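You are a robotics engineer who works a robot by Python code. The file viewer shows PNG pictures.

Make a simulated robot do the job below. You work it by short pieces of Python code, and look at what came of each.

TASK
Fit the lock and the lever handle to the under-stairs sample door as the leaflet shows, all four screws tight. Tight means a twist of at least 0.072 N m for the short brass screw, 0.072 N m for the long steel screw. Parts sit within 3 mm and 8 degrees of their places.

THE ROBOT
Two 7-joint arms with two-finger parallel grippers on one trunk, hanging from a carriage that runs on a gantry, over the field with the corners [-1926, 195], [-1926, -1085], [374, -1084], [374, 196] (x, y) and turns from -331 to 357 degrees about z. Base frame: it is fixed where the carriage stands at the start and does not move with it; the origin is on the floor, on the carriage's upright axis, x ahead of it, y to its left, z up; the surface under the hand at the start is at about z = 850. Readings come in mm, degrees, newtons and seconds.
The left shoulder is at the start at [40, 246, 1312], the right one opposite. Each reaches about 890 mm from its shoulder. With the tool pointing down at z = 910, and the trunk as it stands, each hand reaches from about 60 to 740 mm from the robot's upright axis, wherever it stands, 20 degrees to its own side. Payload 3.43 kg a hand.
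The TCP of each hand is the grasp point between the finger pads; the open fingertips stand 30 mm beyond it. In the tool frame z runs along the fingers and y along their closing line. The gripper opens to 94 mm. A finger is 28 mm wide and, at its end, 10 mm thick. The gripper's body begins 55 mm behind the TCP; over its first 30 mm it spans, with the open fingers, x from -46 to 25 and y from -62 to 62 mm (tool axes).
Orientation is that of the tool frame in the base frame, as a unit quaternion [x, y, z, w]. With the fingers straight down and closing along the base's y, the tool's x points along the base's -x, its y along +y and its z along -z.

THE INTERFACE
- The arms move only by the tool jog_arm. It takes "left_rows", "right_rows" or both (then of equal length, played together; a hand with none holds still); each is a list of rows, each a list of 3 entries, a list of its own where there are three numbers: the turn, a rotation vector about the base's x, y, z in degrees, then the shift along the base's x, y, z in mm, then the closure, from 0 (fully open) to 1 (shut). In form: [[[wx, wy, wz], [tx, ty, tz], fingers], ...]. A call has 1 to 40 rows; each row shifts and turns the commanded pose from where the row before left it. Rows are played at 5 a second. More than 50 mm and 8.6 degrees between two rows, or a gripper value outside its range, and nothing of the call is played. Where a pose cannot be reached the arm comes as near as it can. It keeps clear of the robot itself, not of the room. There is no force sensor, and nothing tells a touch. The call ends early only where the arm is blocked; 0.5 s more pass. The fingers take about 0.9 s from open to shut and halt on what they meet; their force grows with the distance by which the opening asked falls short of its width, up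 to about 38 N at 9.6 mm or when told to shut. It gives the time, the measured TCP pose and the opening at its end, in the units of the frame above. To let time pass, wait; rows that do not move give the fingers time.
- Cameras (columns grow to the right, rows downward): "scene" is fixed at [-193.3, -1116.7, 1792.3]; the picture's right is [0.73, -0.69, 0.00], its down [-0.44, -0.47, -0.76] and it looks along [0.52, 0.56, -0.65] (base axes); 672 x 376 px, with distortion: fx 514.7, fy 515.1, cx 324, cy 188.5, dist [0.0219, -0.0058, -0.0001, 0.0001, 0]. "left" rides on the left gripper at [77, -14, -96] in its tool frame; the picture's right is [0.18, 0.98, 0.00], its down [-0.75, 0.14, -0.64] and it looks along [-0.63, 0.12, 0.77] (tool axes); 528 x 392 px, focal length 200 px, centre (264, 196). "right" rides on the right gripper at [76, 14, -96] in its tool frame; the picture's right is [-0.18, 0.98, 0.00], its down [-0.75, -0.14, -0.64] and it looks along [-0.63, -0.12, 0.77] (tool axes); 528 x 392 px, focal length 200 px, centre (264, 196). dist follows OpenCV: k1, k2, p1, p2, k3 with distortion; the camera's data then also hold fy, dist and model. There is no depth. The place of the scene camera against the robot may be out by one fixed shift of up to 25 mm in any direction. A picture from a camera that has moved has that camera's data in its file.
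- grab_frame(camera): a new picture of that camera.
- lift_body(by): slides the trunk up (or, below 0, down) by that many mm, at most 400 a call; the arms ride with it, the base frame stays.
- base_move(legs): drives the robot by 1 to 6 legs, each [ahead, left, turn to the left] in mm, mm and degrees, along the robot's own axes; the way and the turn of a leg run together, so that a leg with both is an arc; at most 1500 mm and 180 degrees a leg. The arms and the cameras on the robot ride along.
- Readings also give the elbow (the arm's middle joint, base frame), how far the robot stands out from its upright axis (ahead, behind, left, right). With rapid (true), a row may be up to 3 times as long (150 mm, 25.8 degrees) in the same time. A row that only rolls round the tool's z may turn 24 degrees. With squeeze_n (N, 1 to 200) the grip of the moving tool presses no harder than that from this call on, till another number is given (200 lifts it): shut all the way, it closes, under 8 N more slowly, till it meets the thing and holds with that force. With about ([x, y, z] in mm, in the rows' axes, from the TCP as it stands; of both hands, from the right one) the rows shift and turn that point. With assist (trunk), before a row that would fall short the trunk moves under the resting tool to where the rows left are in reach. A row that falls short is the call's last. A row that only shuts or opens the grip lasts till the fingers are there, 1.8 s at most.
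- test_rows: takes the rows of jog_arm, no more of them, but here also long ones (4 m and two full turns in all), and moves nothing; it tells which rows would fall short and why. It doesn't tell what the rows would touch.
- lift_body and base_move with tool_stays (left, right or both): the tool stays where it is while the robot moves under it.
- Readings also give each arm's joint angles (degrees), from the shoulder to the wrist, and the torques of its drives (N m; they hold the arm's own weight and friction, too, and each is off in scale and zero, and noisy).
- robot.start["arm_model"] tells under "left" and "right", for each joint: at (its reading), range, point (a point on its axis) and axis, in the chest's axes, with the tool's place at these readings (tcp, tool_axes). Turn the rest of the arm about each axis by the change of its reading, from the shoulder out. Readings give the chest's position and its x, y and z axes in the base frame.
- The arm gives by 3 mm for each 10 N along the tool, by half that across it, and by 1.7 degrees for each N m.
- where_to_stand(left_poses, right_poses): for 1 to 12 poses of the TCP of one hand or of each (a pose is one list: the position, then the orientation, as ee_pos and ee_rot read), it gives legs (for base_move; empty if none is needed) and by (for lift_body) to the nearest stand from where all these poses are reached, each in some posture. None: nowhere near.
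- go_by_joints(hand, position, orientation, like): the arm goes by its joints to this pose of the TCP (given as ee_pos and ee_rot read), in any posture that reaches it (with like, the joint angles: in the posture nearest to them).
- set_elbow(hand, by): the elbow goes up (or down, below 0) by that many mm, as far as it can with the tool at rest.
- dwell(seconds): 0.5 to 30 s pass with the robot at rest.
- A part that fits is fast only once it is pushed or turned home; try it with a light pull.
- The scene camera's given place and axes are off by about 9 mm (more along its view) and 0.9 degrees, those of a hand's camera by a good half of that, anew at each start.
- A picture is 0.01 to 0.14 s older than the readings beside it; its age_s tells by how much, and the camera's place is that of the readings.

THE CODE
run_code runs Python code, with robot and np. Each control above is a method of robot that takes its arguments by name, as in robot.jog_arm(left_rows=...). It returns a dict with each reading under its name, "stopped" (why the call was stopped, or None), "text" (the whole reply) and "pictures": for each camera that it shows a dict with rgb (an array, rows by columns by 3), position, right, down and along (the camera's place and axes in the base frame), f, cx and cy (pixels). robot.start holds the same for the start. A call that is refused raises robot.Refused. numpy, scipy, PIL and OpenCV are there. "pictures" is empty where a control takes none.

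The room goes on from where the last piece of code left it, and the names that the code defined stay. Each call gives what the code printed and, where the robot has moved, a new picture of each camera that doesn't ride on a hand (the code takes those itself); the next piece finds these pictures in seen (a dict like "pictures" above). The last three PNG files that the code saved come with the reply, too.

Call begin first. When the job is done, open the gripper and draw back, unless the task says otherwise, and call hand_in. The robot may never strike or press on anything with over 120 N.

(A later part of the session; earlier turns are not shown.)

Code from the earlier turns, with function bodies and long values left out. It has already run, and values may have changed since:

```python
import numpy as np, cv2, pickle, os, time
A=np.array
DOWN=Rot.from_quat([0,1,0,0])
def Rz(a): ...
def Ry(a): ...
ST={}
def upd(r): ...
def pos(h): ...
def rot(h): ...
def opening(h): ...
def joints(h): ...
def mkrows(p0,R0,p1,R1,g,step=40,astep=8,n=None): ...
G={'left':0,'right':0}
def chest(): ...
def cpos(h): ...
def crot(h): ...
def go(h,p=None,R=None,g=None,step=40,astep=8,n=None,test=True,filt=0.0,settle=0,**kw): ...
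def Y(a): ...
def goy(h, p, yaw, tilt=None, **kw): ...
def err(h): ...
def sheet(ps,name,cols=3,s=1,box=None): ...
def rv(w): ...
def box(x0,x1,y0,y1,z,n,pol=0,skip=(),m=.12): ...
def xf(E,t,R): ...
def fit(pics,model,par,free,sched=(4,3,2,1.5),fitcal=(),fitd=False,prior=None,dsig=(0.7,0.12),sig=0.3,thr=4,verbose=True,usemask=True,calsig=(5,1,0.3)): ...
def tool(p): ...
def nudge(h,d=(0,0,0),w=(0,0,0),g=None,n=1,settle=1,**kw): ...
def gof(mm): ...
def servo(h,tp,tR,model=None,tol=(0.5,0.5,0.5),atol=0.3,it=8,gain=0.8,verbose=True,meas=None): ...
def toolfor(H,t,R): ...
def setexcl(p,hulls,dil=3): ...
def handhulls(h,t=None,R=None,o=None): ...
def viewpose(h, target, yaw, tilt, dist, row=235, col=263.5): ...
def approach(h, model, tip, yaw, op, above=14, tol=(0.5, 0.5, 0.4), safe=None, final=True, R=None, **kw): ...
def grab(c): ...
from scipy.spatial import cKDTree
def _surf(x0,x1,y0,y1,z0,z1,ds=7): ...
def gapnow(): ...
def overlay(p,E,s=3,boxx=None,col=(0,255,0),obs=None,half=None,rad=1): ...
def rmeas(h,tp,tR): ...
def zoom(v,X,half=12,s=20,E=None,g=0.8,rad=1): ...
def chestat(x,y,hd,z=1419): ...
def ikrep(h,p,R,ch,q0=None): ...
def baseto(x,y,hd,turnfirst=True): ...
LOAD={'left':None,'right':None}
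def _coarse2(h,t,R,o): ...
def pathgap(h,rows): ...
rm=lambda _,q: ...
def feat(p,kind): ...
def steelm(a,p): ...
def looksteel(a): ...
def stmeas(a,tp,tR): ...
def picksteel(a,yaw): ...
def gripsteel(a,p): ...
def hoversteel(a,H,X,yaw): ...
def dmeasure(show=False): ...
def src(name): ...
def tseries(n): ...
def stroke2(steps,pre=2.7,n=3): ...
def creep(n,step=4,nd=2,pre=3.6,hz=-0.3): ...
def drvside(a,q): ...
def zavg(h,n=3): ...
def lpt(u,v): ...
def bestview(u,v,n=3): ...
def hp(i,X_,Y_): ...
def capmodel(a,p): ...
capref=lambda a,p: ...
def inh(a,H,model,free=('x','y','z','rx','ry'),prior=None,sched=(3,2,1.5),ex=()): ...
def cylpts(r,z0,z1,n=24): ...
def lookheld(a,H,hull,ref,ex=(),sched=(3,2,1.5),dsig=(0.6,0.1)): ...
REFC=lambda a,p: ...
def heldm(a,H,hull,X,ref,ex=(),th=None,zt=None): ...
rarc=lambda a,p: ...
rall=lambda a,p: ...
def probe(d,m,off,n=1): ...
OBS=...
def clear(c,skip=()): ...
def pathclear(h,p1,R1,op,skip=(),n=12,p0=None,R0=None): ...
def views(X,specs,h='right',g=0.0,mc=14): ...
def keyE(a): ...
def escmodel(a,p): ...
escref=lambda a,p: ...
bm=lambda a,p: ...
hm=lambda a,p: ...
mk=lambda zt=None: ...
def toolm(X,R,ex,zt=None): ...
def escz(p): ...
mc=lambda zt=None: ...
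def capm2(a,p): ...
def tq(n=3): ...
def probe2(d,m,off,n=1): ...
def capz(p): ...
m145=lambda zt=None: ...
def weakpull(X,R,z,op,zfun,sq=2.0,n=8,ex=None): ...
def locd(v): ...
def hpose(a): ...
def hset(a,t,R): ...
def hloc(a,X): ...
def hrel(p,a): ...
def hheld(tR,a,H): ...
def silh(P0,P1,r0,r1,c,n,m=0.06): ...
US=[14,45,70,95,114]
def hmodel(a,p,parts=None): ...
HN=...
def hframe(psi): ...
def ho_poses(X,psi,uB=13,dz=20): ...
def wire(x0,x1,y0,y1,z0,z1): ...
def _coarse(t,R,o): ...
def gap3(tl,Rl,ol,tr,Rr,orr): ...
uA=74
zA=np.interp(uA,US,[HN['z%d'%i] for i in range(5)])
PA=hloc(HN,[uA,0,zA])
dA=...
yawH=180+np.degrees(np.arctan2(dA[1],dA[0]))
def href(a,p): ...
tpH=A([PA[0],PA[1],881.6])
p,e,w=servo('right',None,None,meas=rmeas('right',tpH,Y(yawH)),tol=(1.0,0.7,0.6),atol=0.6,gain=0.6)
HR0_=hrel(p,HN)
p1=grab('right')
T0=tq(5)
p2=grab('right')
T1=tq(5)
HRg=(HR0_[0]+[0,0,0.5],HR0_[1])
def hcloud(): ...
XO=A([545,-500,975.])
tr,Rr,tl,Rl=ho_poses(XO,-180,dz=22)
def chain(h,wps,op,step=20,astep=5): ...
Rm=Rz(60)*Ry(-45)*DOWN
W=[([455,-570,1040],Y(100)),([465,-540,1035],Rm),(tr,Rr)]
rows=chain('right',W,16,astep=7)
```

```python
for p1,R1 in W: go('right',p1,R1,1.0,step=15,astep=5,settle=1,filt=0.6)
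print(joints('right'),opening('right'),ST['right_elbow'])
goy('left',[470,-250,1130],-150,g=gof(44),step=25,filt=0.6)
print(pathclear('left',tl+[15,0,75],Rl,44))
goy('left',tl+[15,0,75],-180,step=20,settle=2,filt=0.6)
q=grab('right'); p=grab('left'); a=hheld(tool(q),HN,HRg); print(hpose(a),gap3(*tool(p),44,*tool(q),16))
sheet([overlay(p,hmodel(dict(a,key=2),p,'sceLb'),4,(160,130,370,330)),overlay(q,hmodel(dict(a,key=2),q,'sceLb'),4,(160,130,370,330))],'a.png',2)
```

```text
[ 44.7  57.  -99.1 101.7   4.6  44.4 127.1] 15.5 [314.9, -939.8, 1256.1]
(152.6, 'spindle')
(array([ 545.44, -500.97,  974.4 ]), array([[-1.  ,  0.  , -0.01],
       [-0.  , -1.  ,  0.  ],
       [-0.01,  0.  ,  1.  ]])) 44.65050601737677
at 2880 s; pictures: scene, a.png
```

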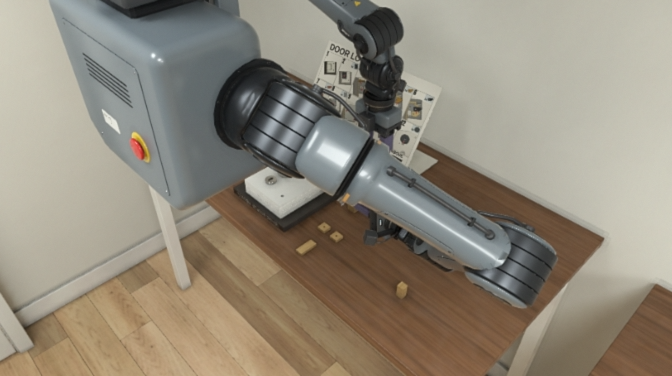

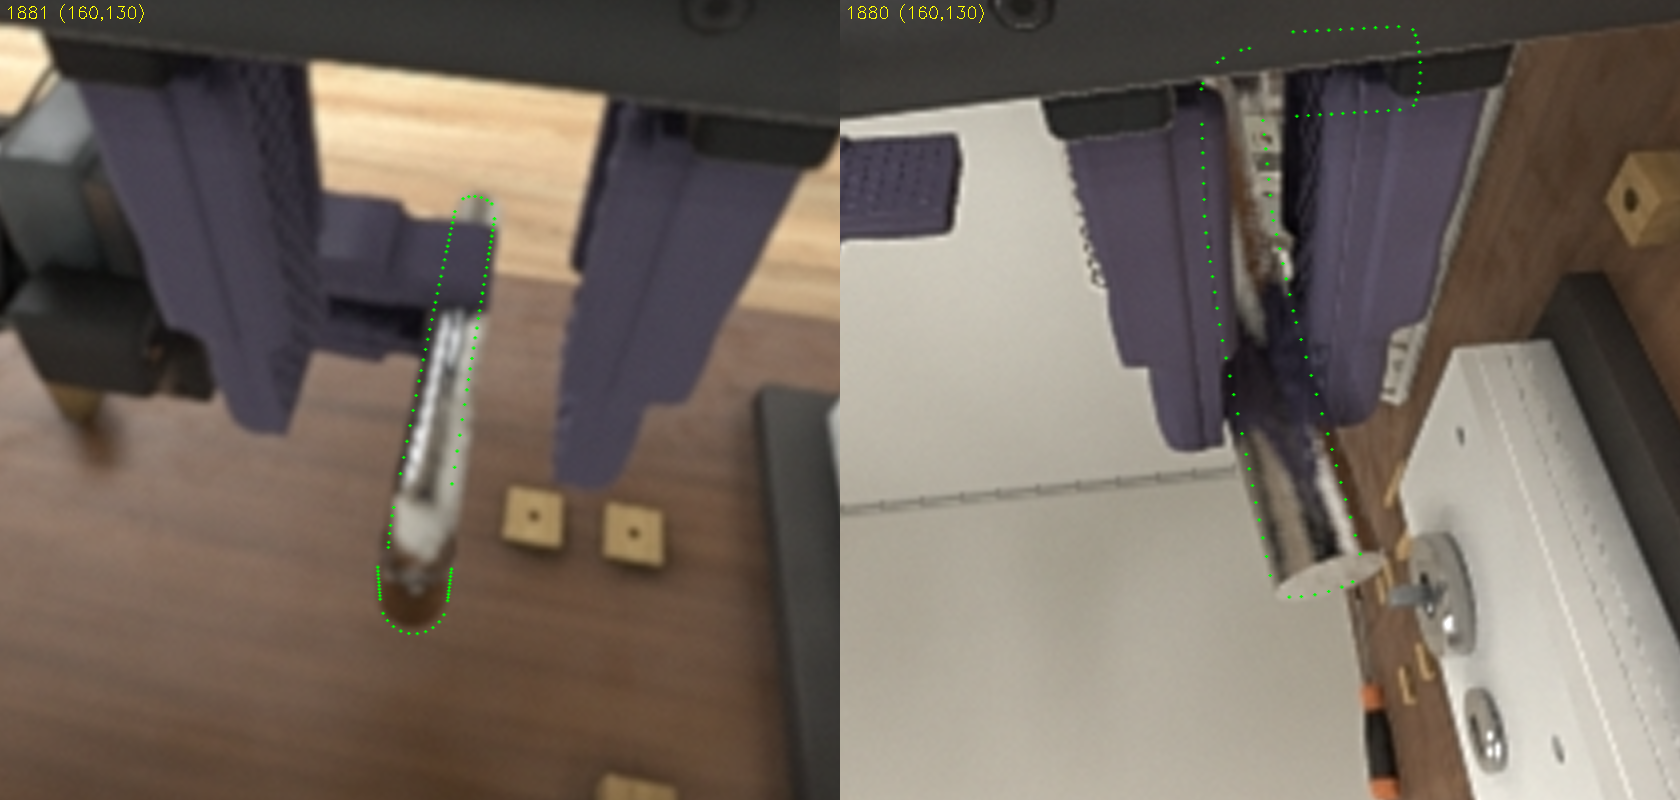

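```python
HN['r3']=7.6
def hfitL(p,a,free=('x','y'),parts='scL',**kw):
    setexcl(p,handhulls('left',*tool(p))[:4]+handhulls('right')[:4],1)
    b=fit([p],lambda a,p:hmodel(a,p,parts),dict(a,segs=[0],key=2),list(free),sched=(3,2,1.5),thr=2,**kw); p.pop('excl'); return b
a=dict(a,r3=7.6); b=hfitL(p,a,('x','y','wz'),prior=dict(wz=1))
tl=hloc(a,[11,0,44])+[0,0,20]; print(tl)
go('left',tl+[0,0,35],Y(-180),step=10,settle=2,mingap=8)
p=grab('left'); b=hfitL(p,a,('x','y')); e=hloc(b,[11,0,44])+[0,0,20]-tool(p)[0]; print(e)
ims=[overlay(p,hmodel(b,p,'scL'),5,(190,150,340,310))]
nudge('left',[e[0]*0.5,e[1],e[2]],n=6,settle=2,mingap=8)
p=grab('left'); b=hfitL(p,b,('x','y')); e=hloc(b,[11,0,44])+[0,0,20]-tool(p)[0]; print(e,gap3(*tool(p),44,*tool(q),16))
ims.append(overlay(p,hmodel(b,p,'scL'),5,(190,150,340,310))); sheet(ims,'a.png',2)
```

```text
n 43 med|r| 0.20 x=543.90(0.13) y=-501.63(0.08) wz=-5.09(0.28)
[ 534.2  -500.93 1038.34]
n 42 med|r| 0.43 x=545.16(0.12) y=-500.88(0.06)
[ -1.96  -0.32 -34.83]
n 41 med|r| 0.44 x=544.20(0.12) y=-501.60(0.05)
[0.18 0.24 0.95] 20.276300749187847
at 2883 s; pictures: scene, a.png
```

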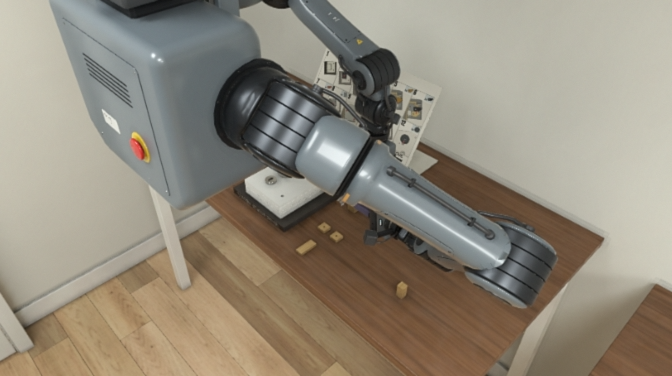

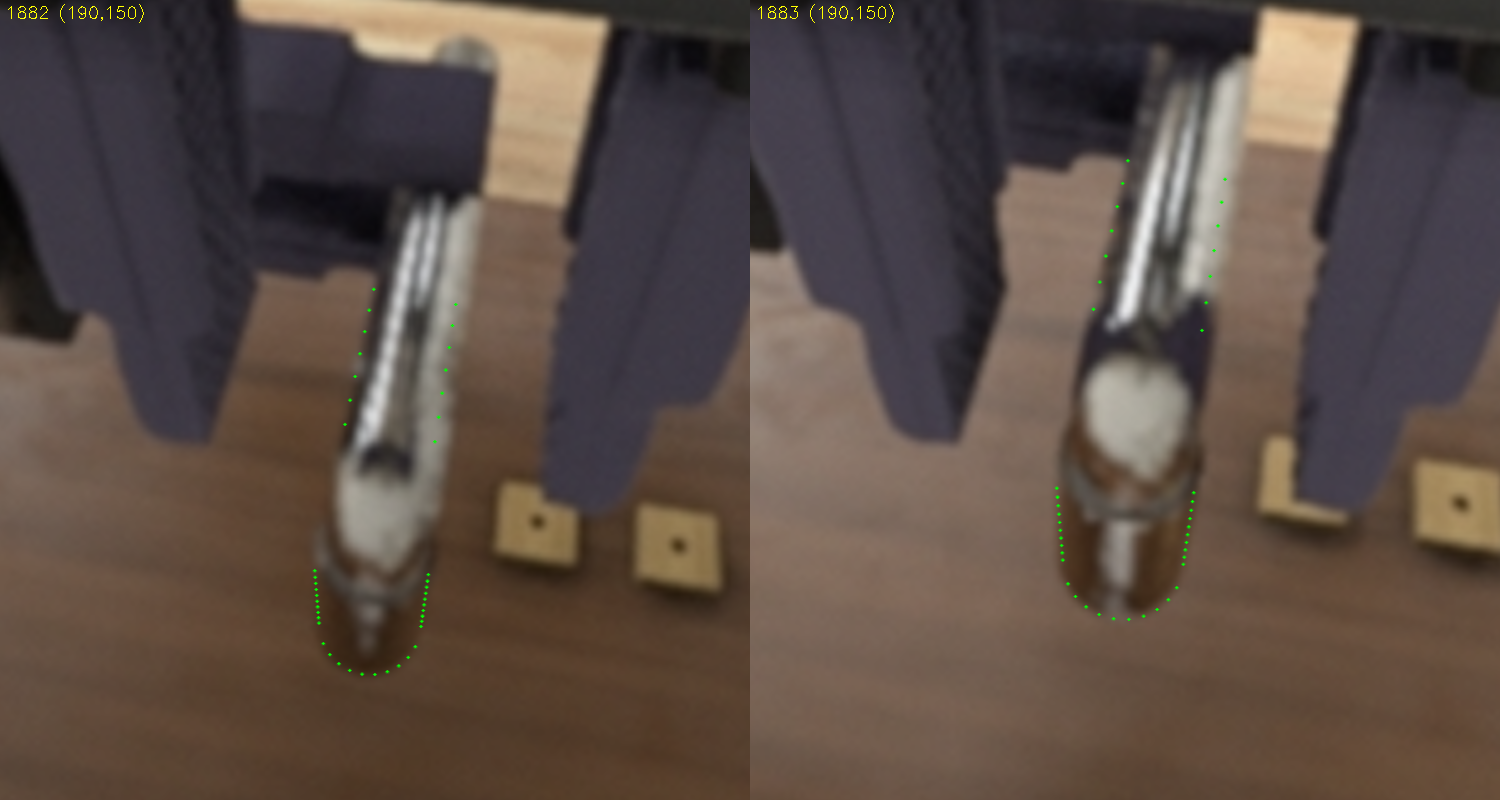

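```python
nudge('left',[0,1.1,0.6],g=gof(26),settle=3,mingap=8)
nudge('left',g=1.0,settle=7,squeeze_n=8,mingap=8); print(opening('left')); nudge('left',g=1.0,settle=3,squeeze_n=200,mingap=8); print(opening('left'),opening('right'),err('left'),err('right'))
p=grab('left'); q=grab('right')
sheet([overlay(p,hmodel(b,p,'scL'),5,(190,150,340,310)),overlay(q,hmodel(dict(a,key=2),q,'scL'),5,(190,130,340,290))],'a.png',2)
```

```text
19.1
18.5 15.5 (array([ 0.58, -1.24,  0.09]), array([-0.,  0., -0.])) (array([ 0.3 , -0.74, -0.51]), array([ 0.03, -0.06, -0.04]))
at 2888 s; pictures: scene, a.png
```

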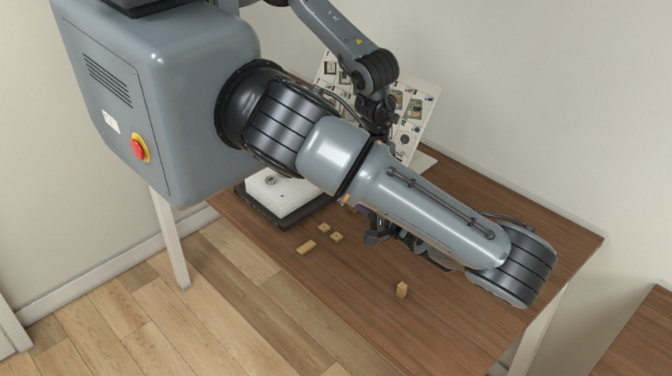

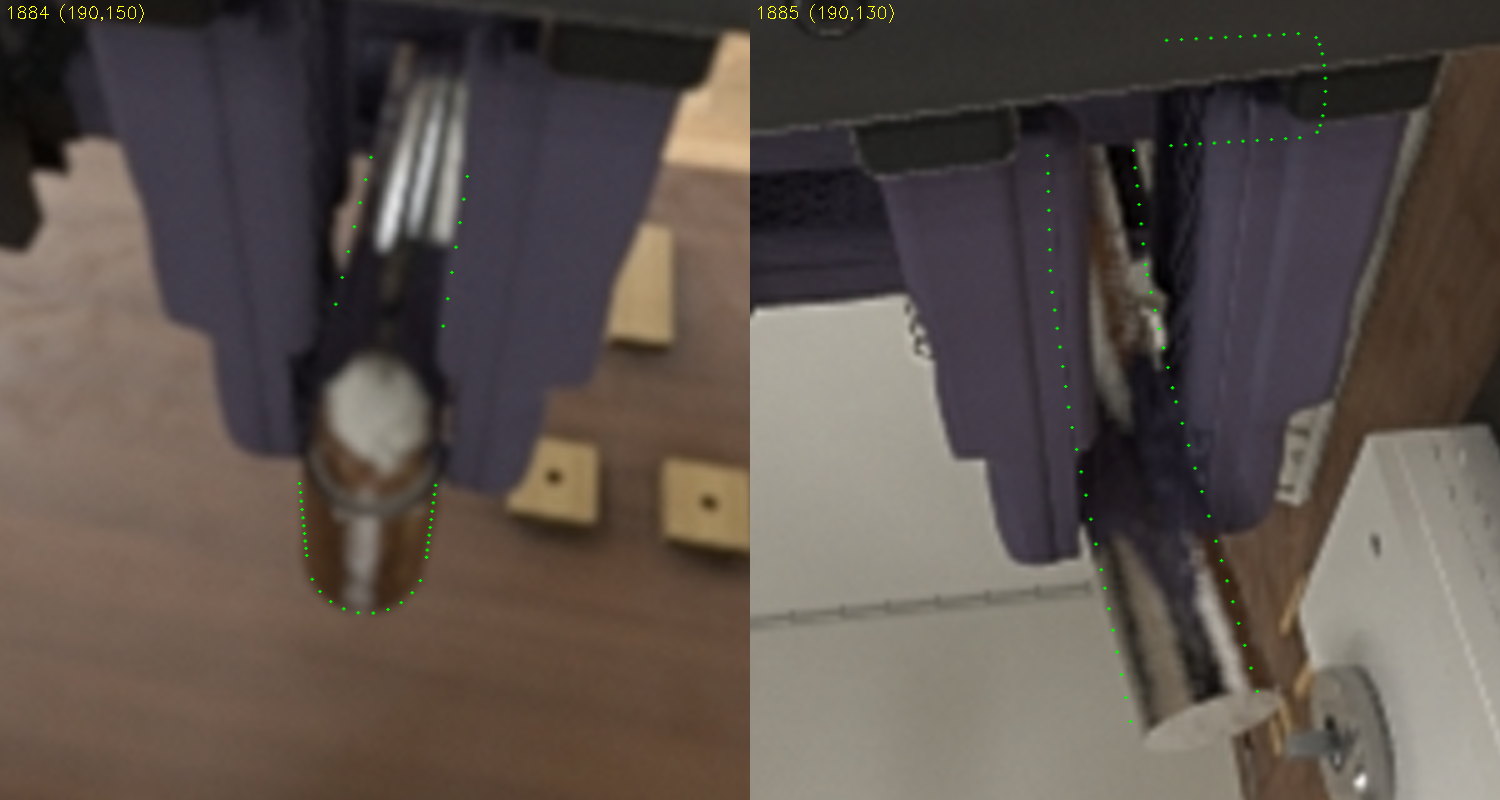

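```python
nudge('right',g=gof(24),settle=5,mingap=8); print(opening('right'),opening('left'))
q1=grab('right'); upd(robot.dwell(seconds=3)); q2=grab('right'); p2=grab('left')
sheet([overlay(q1,hmodel(dict(a,key=2),q1,'scL'),4,(190,130,340,290)),overlay(q2,hmodel(dict(a,key=2),q2,'scL'),4,(190,130,340,290)),overlay(p2,hmodel(b,p2,'scL'),4,(190,150,340,310))],'a.png',3)
```

```text
24.5 18.5
at 2893 s; pictures: scene, a.png
```

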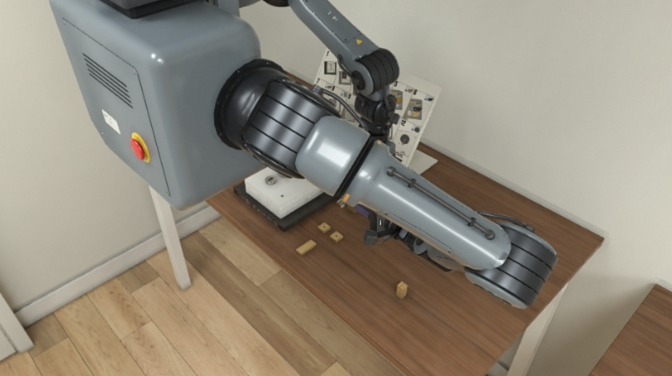

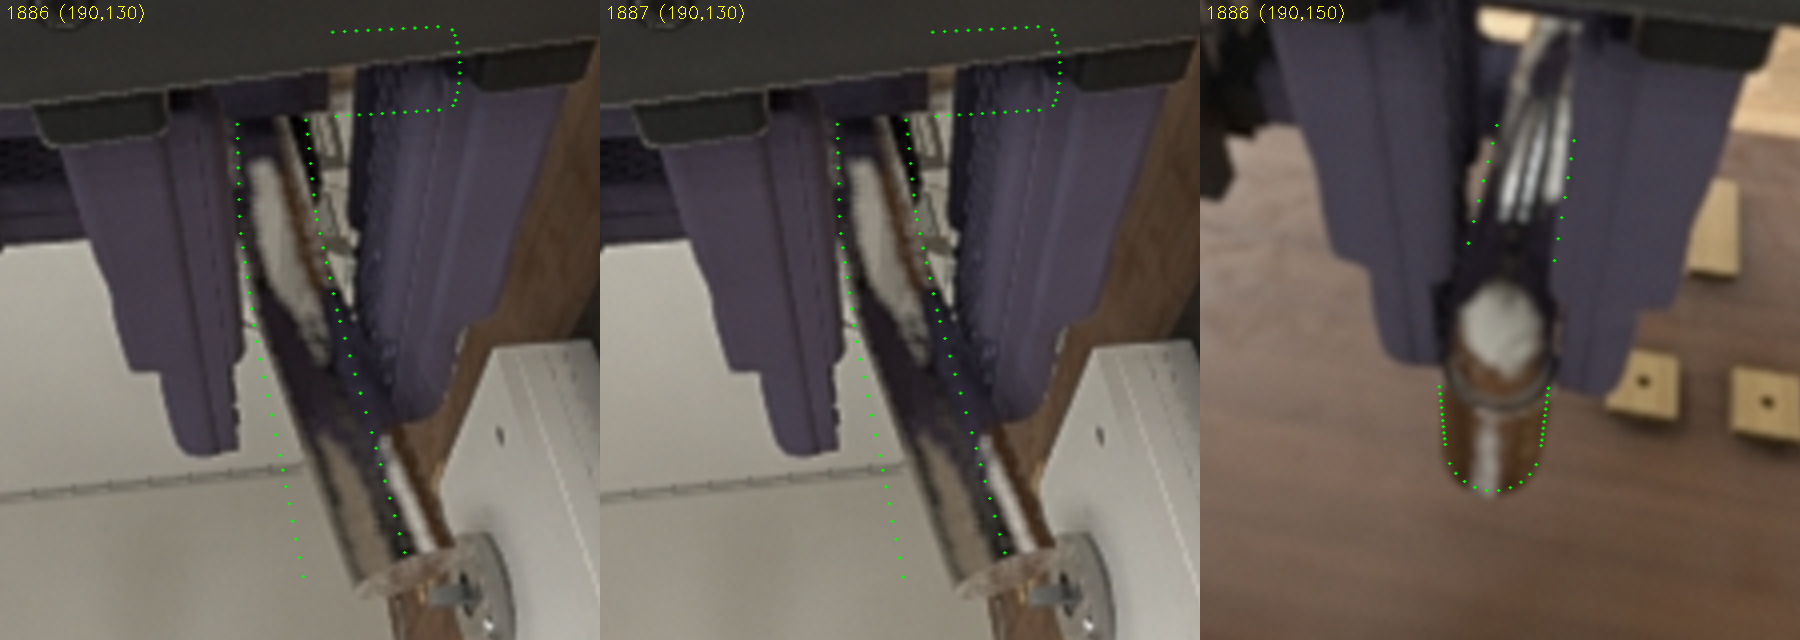

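```python
nudge('right',g=1.0,settle=6,squeeze_n=15,mingap=8); nudge('right',g=1.0,settle=3,squeeze_n=200,mingap=8); print(opening('right'))
nudge('left',g=gof(36),settle=5,mingap=8); print(opening('left'))
q=grab('right'); p=grab('left'); b=hfitL(p,b,('x','y'))
ims=[overlay(q,hmodel(dict(a,key=2),q,'scL'),4,(190,130,340,290)),overlay(p,hmodel(b,p,'scL'),4,(190,150,340,310))]
e=hloc(b,[3,0,43.5])+[0,0.3,0]-tool(p)[0]; print(e,gap3(tool(p)[0]+e,tool(p)[1],36,*tool(q),16))
nudge('left',[e[0],e[1],0],n=2,mingap=8); nudge('left',[0,0,e[2]],n=5,settle=2,mingap=8)
p=grab('left'); b=hfitL(p,b,('x','y')); e=hloc(b,[3,0,43.5])+[0,0.3,0]-tool(p)[0]; print(e,gap3(*tool(p),36,*tool(q),16))
ims.append(overlay(p,hmodel(b,p,'scL'),4,(190,130,340,290))); sheet(ims,'a.png',3)
```

```text
15.2
36.6
n 39 med|r| 0.41 x=543.38(0.11) y=-502.08(0.05)
[  7.49  -0.63 -20.26] 18.146153249488698
n 39 med|r| 0.44 x=543.30(0.10) y=-502.02(0.05)
[-1.12 -0.18 -1.07] 18.938997754668176
at 2900 s; pictures: scene, a.png
```

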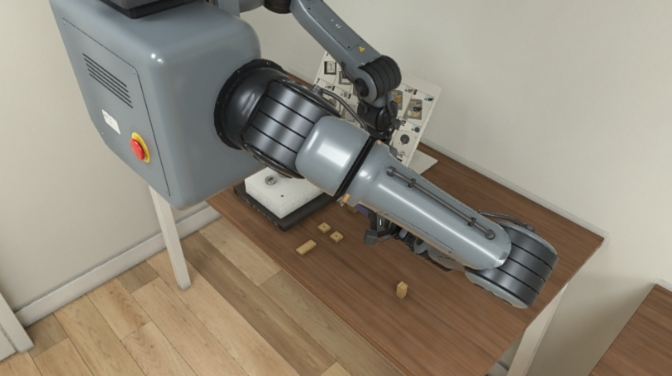

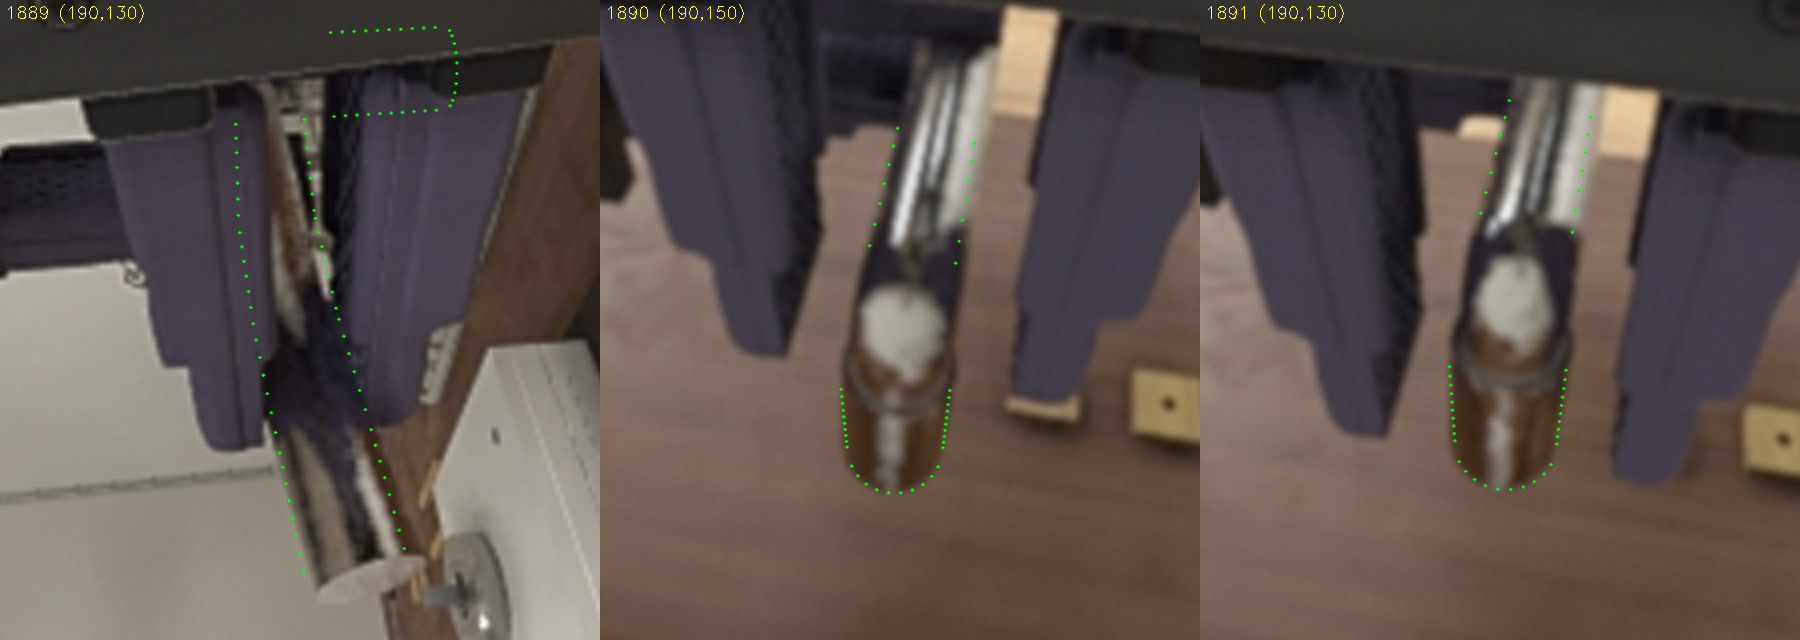

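```python
nudge('left',[-0.5,0.2,-0.8],g=gof(26),settle=3,mingap=8)
nudge('left',g=1.0,settle=7,squeeze_n=8,mingap=8); print(opening('left')); nudge('left',g=1.0,settle=3,squeeze_n=200,mingap=8); print(opening('left'),opening('right'),err('left'),err('right'))
q0=grab('right')
nudge('right',g=gof(24),settle=5,mingap=8); print(opening('right'),opening('left'))
q1=grab('right'); upd(robot.dwell(seconds=4)); q2=grab('right'); p2=grab('left')
sheet([overlay(v,hmodel(dict(a,key=2),v,'scL'),3,(190,130,340,290)) for v in (q0,q1,q2)]+[overlay(p2,hmodel(b,p2,'scL'),3,(190,130,340,290))],'a.png',4)
```

```text
20.6
19.7 15.2 (array([2.49, 0.09, 0.45]), array([-0.23, -0.  , -0.46])) (array([-1.2 ,  0.16, -1.61]), array([ 0.44,  0.19, -0.12]))
24.1 19.6
at 2911 s; pictures: scene, a.png
```

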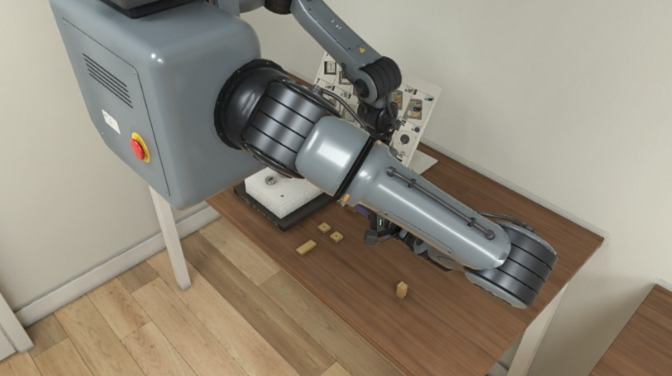

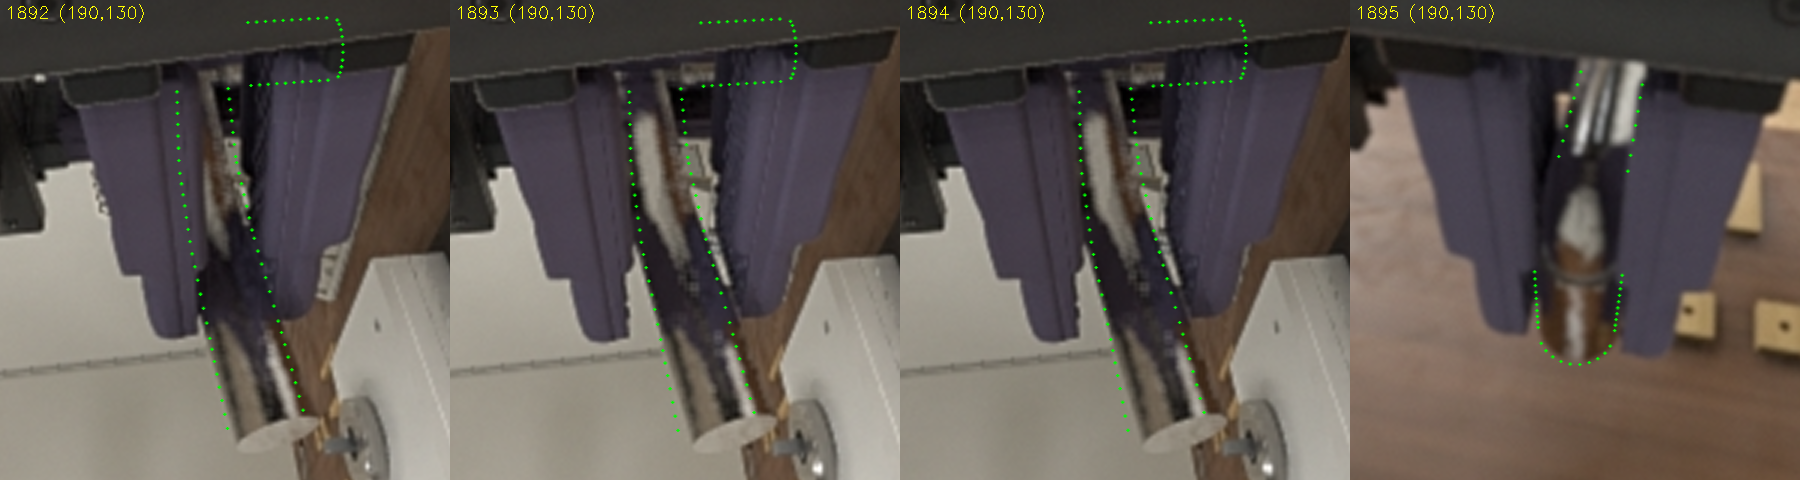

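```python
nudge('right',g=gof(44),settle=4,mingap=8); LOAD['right']=None
go('right',cpos('right')+[0,-60,0],step=8,settle=1,mingap=8,filt=0.6)
p=grab('left'); b=hfitL(p,b,('x','y')); HLg=hrel(p,b); print(HLg,opening('left'))
LOAD['left']=hcloud()@HLg[1].T+HLg[0]
go('left',cpos('left')+[0,0,30],step=10,settle=1,filt=0.7)
go('right',cpos('right')+[0,-30,0],g=0.0,step=10,settle=3,filt=0.6)
b=hheld((pos('left'),rot('left').as_matrix()),b,HLg); XN=hloc(b,[0,0,12])
def oplan(X,yaw,tilt,dist,row,col=263.5):
    vp,vR=viewpose('right',X,yaw,tilt,dist,row,col); c=_coarse(vp,vR.as_matrix(),94)
    g=cKDTree(_coarse2('left',pos('left'),rot('left').as_matrix(),opening('left'))).query(c)[0].min()
    return vp,vR,round(g),clear(c)
for s_ in [(90,60,190,290),(90,80,190,290),(130,60,190,300),(130,80,190,290),(50,60,200,300),(50,80,200,290),(160,60,190,300)]:
    vp,vR,g,c=oplan(XN,*s_); print(s_,np.round(vp),g,c,ikrep('right',vp,vR,chest()))
```

```text
n 13 med|r| 0.12 x=542.38(0.11) y=-501.42(0.09)
(array([ 0.99,  0.64, 43.84]), array([[-1.  ,  0.  , -0.  ],
       [ 0.  ,  1.  , -0.01],
       [ 0.  , -0.01, -1.  ]])) 19.6
(90, 60, 190, 290) [ 549. -561. 1085.] 4 (156.0, 'hblock') e 0.0 q [53, 62, -76, 110, -37, 24, 43] elbow [ 322. -960. 1306.]
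(90, 80, 190, 290) [ 549. -581. 1060.] 29 (101.3, 'hblock') e 0.0 q [42, 61, -76, 98, -21, 46, 38] elbow [ 305. -956. 1276.]
(130, 60, 190, 300) [ 586. -540. 1092.] 3 (188.4, 'table') e 0.0 q [86, 32, -112, 76, -56, 62, 11] elbow [ 472. -829. 1380.]
(130, 80, 190, 290) [ 599. -558. 1060.] 32 (119.5, 'table') e 0.0 q [79, 27, -126, 59, -18, 91, 31] elbow [ 475. -805. 1335.]
(50, 60, 200, 300) [ 505. -557. 1095.] 9 (155.9, 'hblock') e 0.0 q [31, 73, -74, 136, -2, -21, 55] elbow [ 245. -989. 1307.]
(50, 80, 200, 290) [ 489. -574. 1059.] 7 (83.7, 'hblock') e 0.0 q [14, 70, -76, 125, 25, 6, 39] elbow [ 214. -982. 1274.]
(160, 60, 190, 300) [ 600. -513. 1092.] 2 (188.4, 'table') e 24.3 q [97, 3, -147, 59, -24, 93, 12] elbow [ 511. -674. 1427.]
at 2917 s; pictures: scene
```

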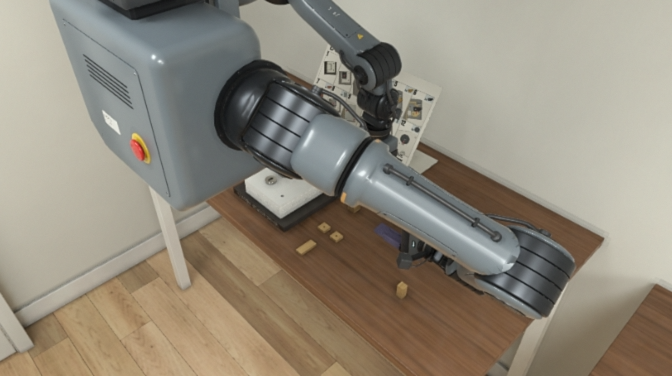

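```python
vp,vR,g,c=oplan(XN,90,84,215,285); print(vp,g,c)
mid=(crot('right').inv()*vR).as_rotvec(); rows=mkrows(cpos('right'),crot('right'),vp,vR,0.0,15,6,None); print(np.round(pathgap('right',rows)),pathclear('right',vp,vR,94))
go('right',vp,vR,0.0,step=15,astep=6,settle=2,filt=0.6)
HV=[]
for yw in (-180,-215,-250,-285,-320,-355):
    goy('left',None,yw,settle=3,mingap=12); p=grab('left'); q=grab('right'); q['Lt']=tool(p); HV.append(q); print(yw,q['id'],gapnow(),opening('left'))
def hmq(h,q,parts='scqL'):
    t,R=q['Lt']; a=hset(h,t+R@A([h['hx'],h['hy'],h['hz']]),R@rv([h['ax'],h['ay'],h['az']])@h['HR']); return hmodel(a,q,parts)
HH=dict(HN,hx=HLg[0][0],hy=HLg[0][1],hz=HLg[0][2],ax=0.,ay=0.,az=0.,HR=np.round(HLg[1]),key=5)
sheet([zoom(q,hloc(hheld(q['Lt'],HN,HLg),[35,0,25]),75,4,E=hmq(HH,q)) for q in HV],'a.png',3)
```

```text
[ 547.23 -608.18 1046.35] 48 (84.4, 'hblock')
[36. 35. 34. 33. 33. 34. 34. 35. 35. 36. 37. 39. 40. 42. 45. 48.] (53.1, 'hblock')
-180 1898 38.62829656244677 19.6
-215 1900 42.69313048152324 19.6
-250 1902 45.14620779811463 19.6
-285 1904 47.746671332478506 19.6
-320 1906 48.09509642092547 19.6
-355 1908 41.6849120907296 19.6
at 2930 s; pictures: scene, a.png
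```

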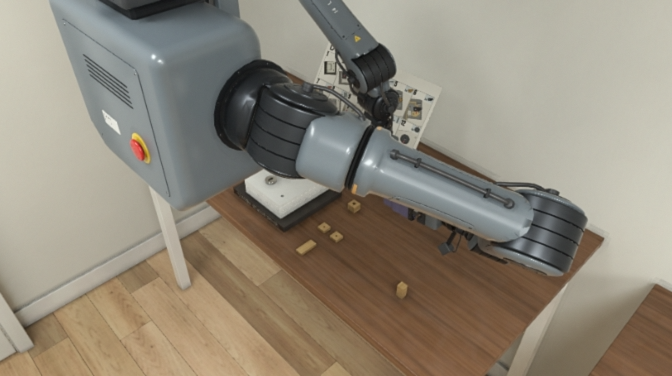

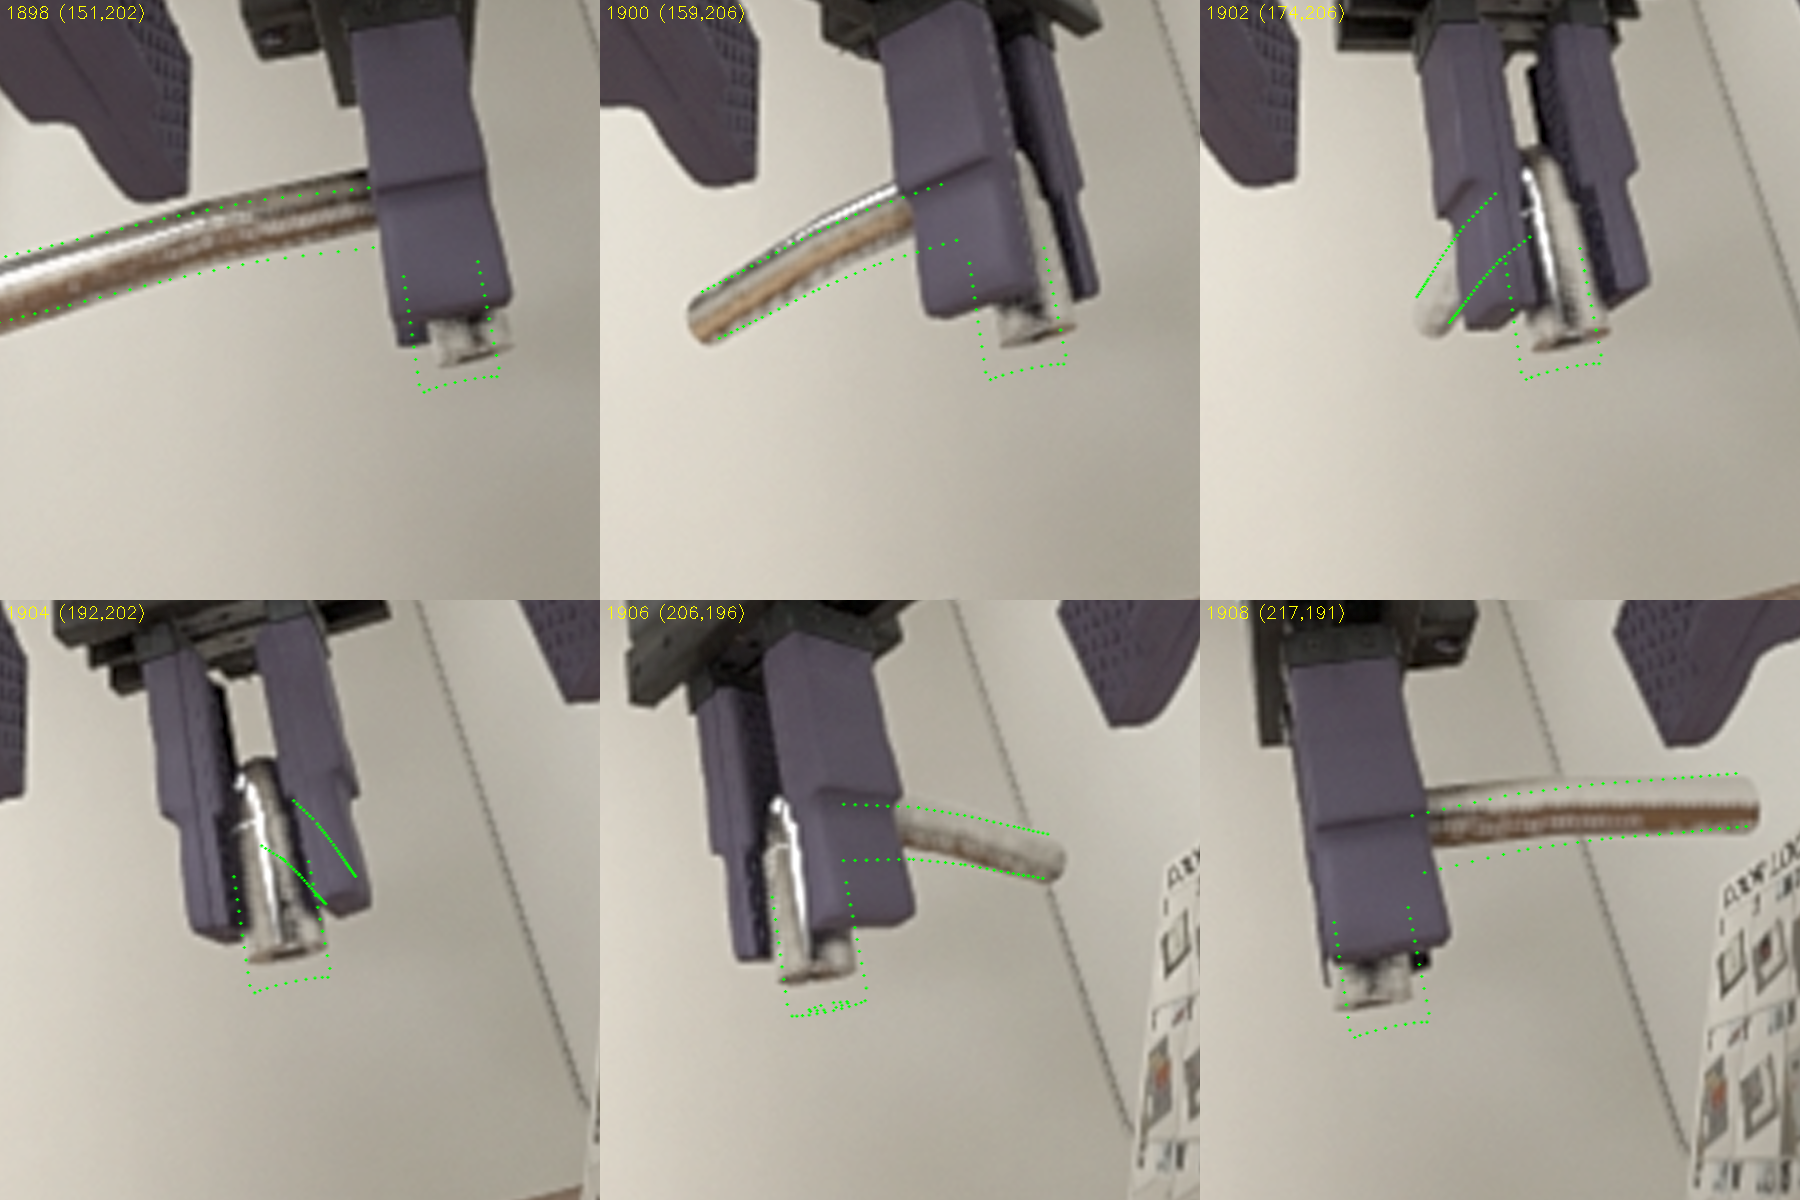

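```python
for q in HV: setexcl(q,handhulls('left',*q['Lt'],19.6)[:4]+handhulls('right',*tool(q),94)[:4],1)
def hmq(h,q,parts='scL'):
    t,R=q['Lt']; a=hset(h,t+R@A([h['hx'],h['hy'],h['hz']]),R@rv([h['ax'],h['ay'],h['az']])@h['HR']); return hmodel(a,q,parts)
for q in HV: q[('hv',6)]=(True,False)
H0_=dict(HH,hx=3.8,hy=0.3,hz=37.5,ay=3.0,key=6,r3=8.0)
sheet([zoom(q,hloc(hheld(q['Lt'],HN,HLg),[35,0,25]),75,3,E=hmq(H0_,q)) for q in HV],'b.png',6)
HH2=fit(HV,hmq,H0_,['hx','hy','hz','ax','ay','az','r3','z1','z2','z3','z4'],sched=(3,2.5,2,1.5),thr=2.5,fitd=True,dsig=(0.6,0.08),usemask=False,prior=dict(z1=0.7,z2=0.7,z3=0.7,z4=0.7))
def fingE(q):
    t,R=q['Lt']; return xf(np.vstack([box(-14,14,s*9.8,s*19.8,30,4) for s in(1,-1)]),t,R)
sheet([zoom(q,hloc(hheld(q['Lt'],HN,HLg),[25,0,30]),60,5,E=np.vstack([hmq(HH2,q),fingE(q)])) for q in HV],'a.png',3)
```

```text
n 305 med|r| 0.18 hx=5.07(0.37) hy=-1.35(0.36) hz=37.02(0.28) ax=0.83(0.35) ay=3.81(0.23) az=-0.83(0.13) r3=8.18(0.03) z1=45.30(0.19) z2=44.74(0.25) z3=42.64(0.34) z4=41.14(0.41)
at 2930 s; pictures: a.png
```

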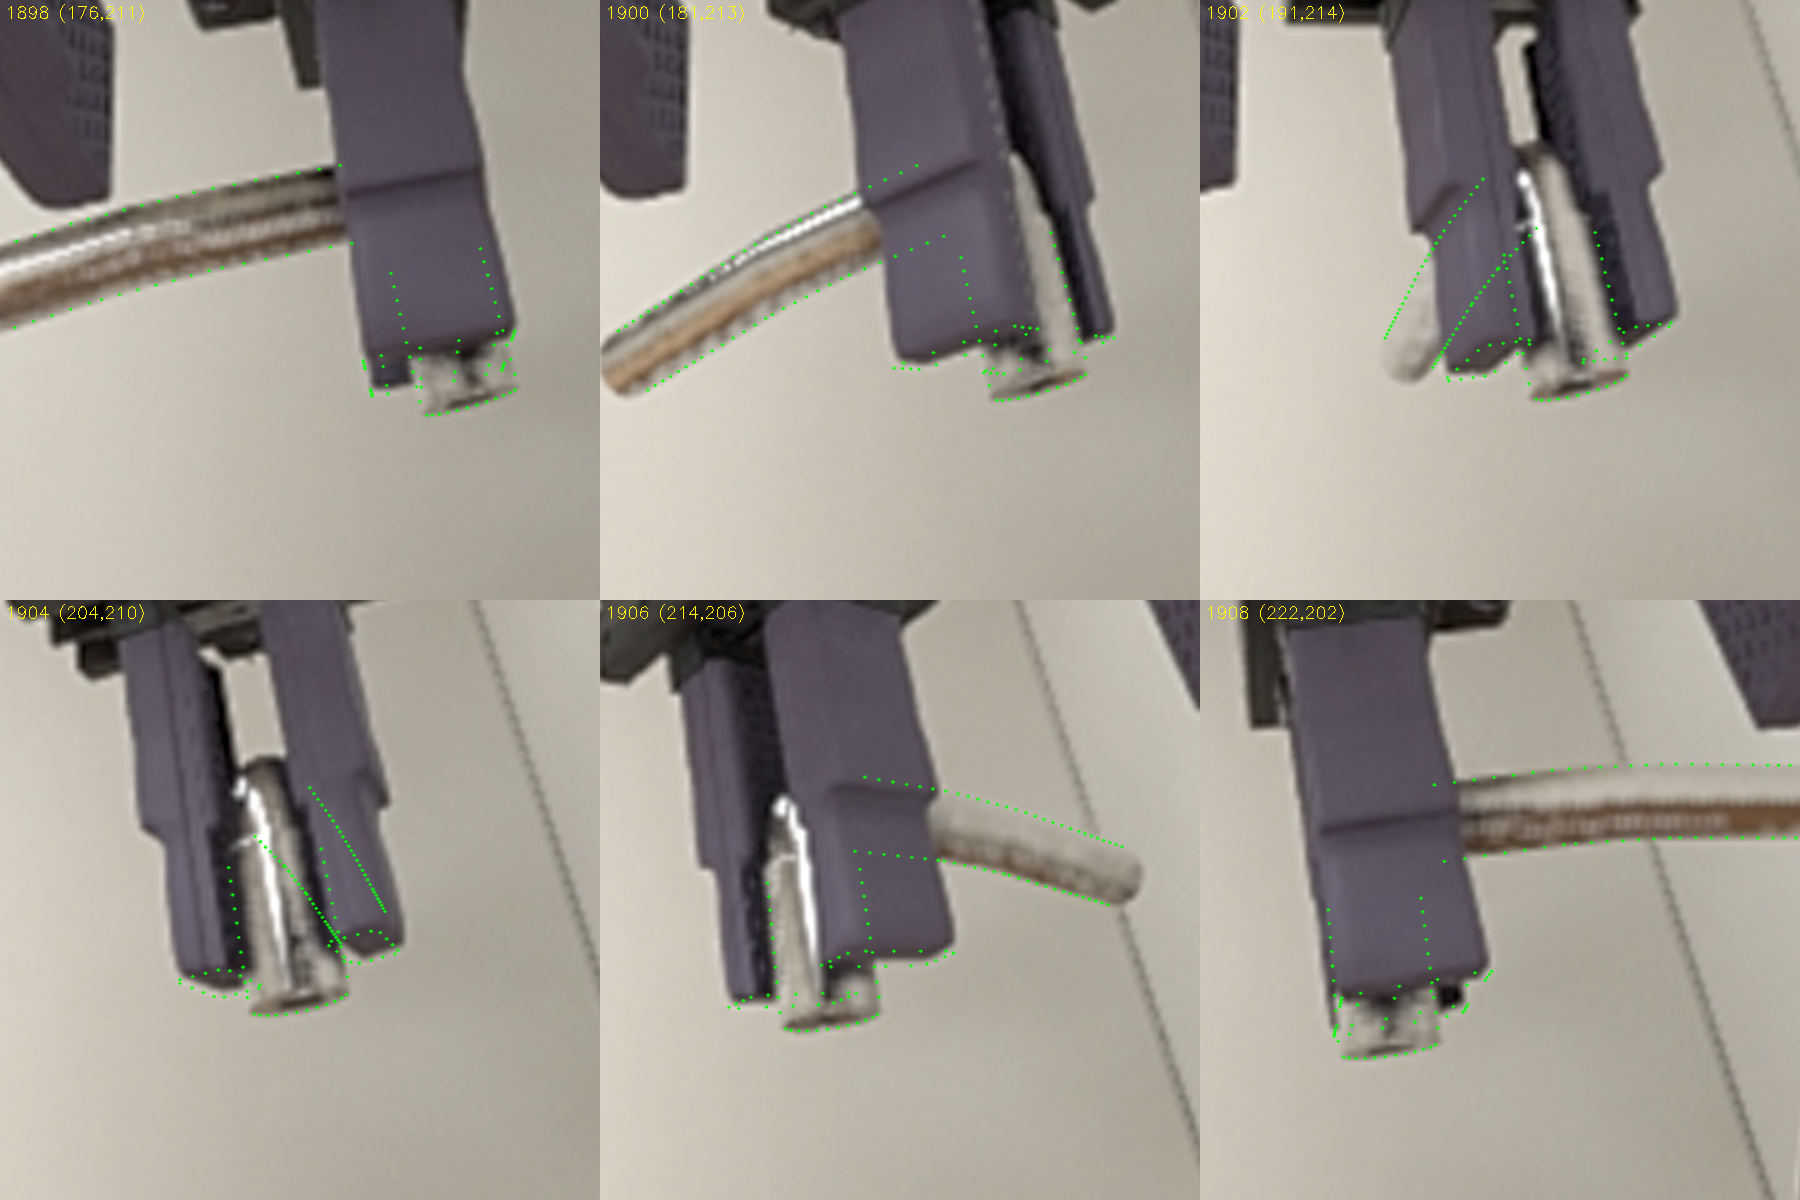

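```python
HH2.update(hy=-0.4,ax=0.4)
HLh=(A([HH2['hx'],HH2['hy'],HH2['hz']]),rv([HH2['ax'],HH2['ay'],HH2['az']])@HH2['HR']); HN2=dict(HN,**{k:HH2[k] for k in('r3','z1','z2','z3','z4')})
LOAD['left']=hcloud()@HLh[1].T+HLh[0]
XSP=A([498.63,-231.85]); FT=hframe(-90+2.0)
def ltarget(z): return toolfor(HLh,[XSP[0],XSP[1],z],FT)
tl0,Rl0=ltarget(952); print(tl0,np.degrees((Rl0*Y(-90).inv()).as_rotvec()))
CL=np.vstack([_coarse2('left',*(lambda t,R:(t,R.as_matrix()))(*ltarget(z)),22) for z in (921,935,950,962)]); TL=cKDTree(CL)
CH=chestat(150,-160,0); print(ikrep('left',tl0,Rl0,CH))
res=[]
for yaw in (30,45,60,120,135,150):
  for tilt in (65,75,83):
    for dist in (170,190,210,230,250):
      for op,row in ((94,290),(0,305)):
        vp,vR=viewpose('right',[XSP[0],XSP[1],945],yaw,tilt,dist,row); c=_coarse(vp,vR.as_matrix(),op); g=TL.query(c)[0].min(); cl=clear(c)
        if g>17 and cl[0]>14: res.append((dist,yaw,tilt,op,row,round(g),cl))
res.sort(); seen_=set()
for r in res:
    if (r[1],r[3]) in seen_: continue
    seen_.add((r[1],r[3])); vp,vR=viewpose('right',[XSP[0],XSP[1],945],r[1],r[2],r[0],r[4]); print(r,np.round(vp),ikrep('right',vp,vR,CH))
```

```text
[ 498.81 -234.45  989.28] [-3.8  -0.47  1.17]
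e 0.0 q [83, -2, -113, 94, -64, -9, 97] elbow [ 524.   43. 1368.]
(210, 30, 75, 94, 290, 21, (55.7, 'board')) [ 418. -285.  998.] e 0.0 q [-13, 54, -72, 123, 47, -1, 17] elbow [ 147. -662. 1199.]
(210, 60, 83, 0, 305, 17, (42.5, 'board')) [ 453. -326.  996.] e 0.0 q [6, 68, -75, 112, 22, 27, 35] elbow [ 215. -708. 1264.]
(210, 150, 75, 94, 290, 19, (62.5, 'door')) [ 585. -275.  998.] e 0.0 q [67, 13, -137, 39, 37, 105, 70] elbow [ 490. -462. 1268.]
(230, 30, 83, 0, 305, 25, (49.9, 'table')) [ 395. -300.  995.] e 0.0 q [-20, 53, -70, 118, 50, 13, 19] elbow [ 124. -660. 1202.]
(230, 45, 83, 0, 305, 24, (49.6, 'board')) [ 416. -325.  995.] e 0.0 q [-6, 65, -75, 117, 40, 19, 29] elbow [ 178. -699. 1247.]
(230, 45, 83, 94, 290, 18, (36.6, 'table')) [ 415. -322.  982.] e 0.0 q [-7, 63, -75, 114, 39, 20, 29] elbow [ 176. -693. 1237.]
(230, 120, 75, 0, 305, 20, (59.1, 'sblock')) [ 563. -328. 1012.] e 0.0 q [68, 39, -108, 68, -52, 70, 2] elbow [ 448. -596. 1305.]
(230, 135, 83, 0, 305, 25, (49.9, 'table')) [ 591. -314.  995.] e 0.0 q [64, 23, -127, 43, 22, 102, 59] elbow [ 472. -515. 1262.]
(230, 150, 75, 0, 305, 17, (76.3, 'door')) [ 602. -283. 1012.] e 0.0 q [69, 13, -137, 37, 29, 107, 63] elbow [ 495. -461. 1280.]
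(250, 135, 65, 94, 290, 20, (82.5, 'door')) [ 590. -317. 1022.] e 0.0 q [81, 24, -128, 60, -56, 77, -7] elbow [ 503. -520. 1351.]
at 2930 s; pictures: none, as the robot has not moved
```

```python
goy('left',cpos('left')+[0,40,40],-200,step=20,filt=0.6)
goy('left',[520,-330,1100],-110,step=20,filt=0.6)
OV,OR=viewpose('right',[XSP[0],XSP[1],945],30,75,210,290)
bxy=A(ST['robot x, y, heading'][:2]); back30=-OR.as_matrix()[:,2]
P1=OV+back30*40+[0,-30,70]+np.r_[bxy-[150,-160],0]; print(P1)
rows=mkrows(cpos('right'),crot('right'),P1,OR,0.0,15,5,None); print(robot.test_rows(right_rows=rows)['text'],min(pathgap('right',rows)),pathclear('right',P1,OR,94))
go('right',P1,OR,0.0,step=15,astep=5,settle=1,filt=0.6)
c=_coarse(pos('right'),rot('right').as_matrix(),94); print(c[:,2].min(),joints('right'),ST['right_elbow'],opening('left'))
baseto(150,-160,0); print(pos('left'),pos('right'),opening('left'))
```

```text
[ 362.97 -602.62 1078.36]
every row is in reach 126.10134555930837 (72.4, 'hblock')
994.1579410655573 [  20.    69.2 -120.5  139.9   69.9   -0.1   16.5] [208.4, -979.2, 1272.5] 19.6
base [154.2, -155.7, -0.1] [153.2, -159.1, 1417.0]
[ 544.   -62.7 1099.3] [ 385.4 -336.3 1078.2] 19.6
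at 2943 s; pictures: scene
```

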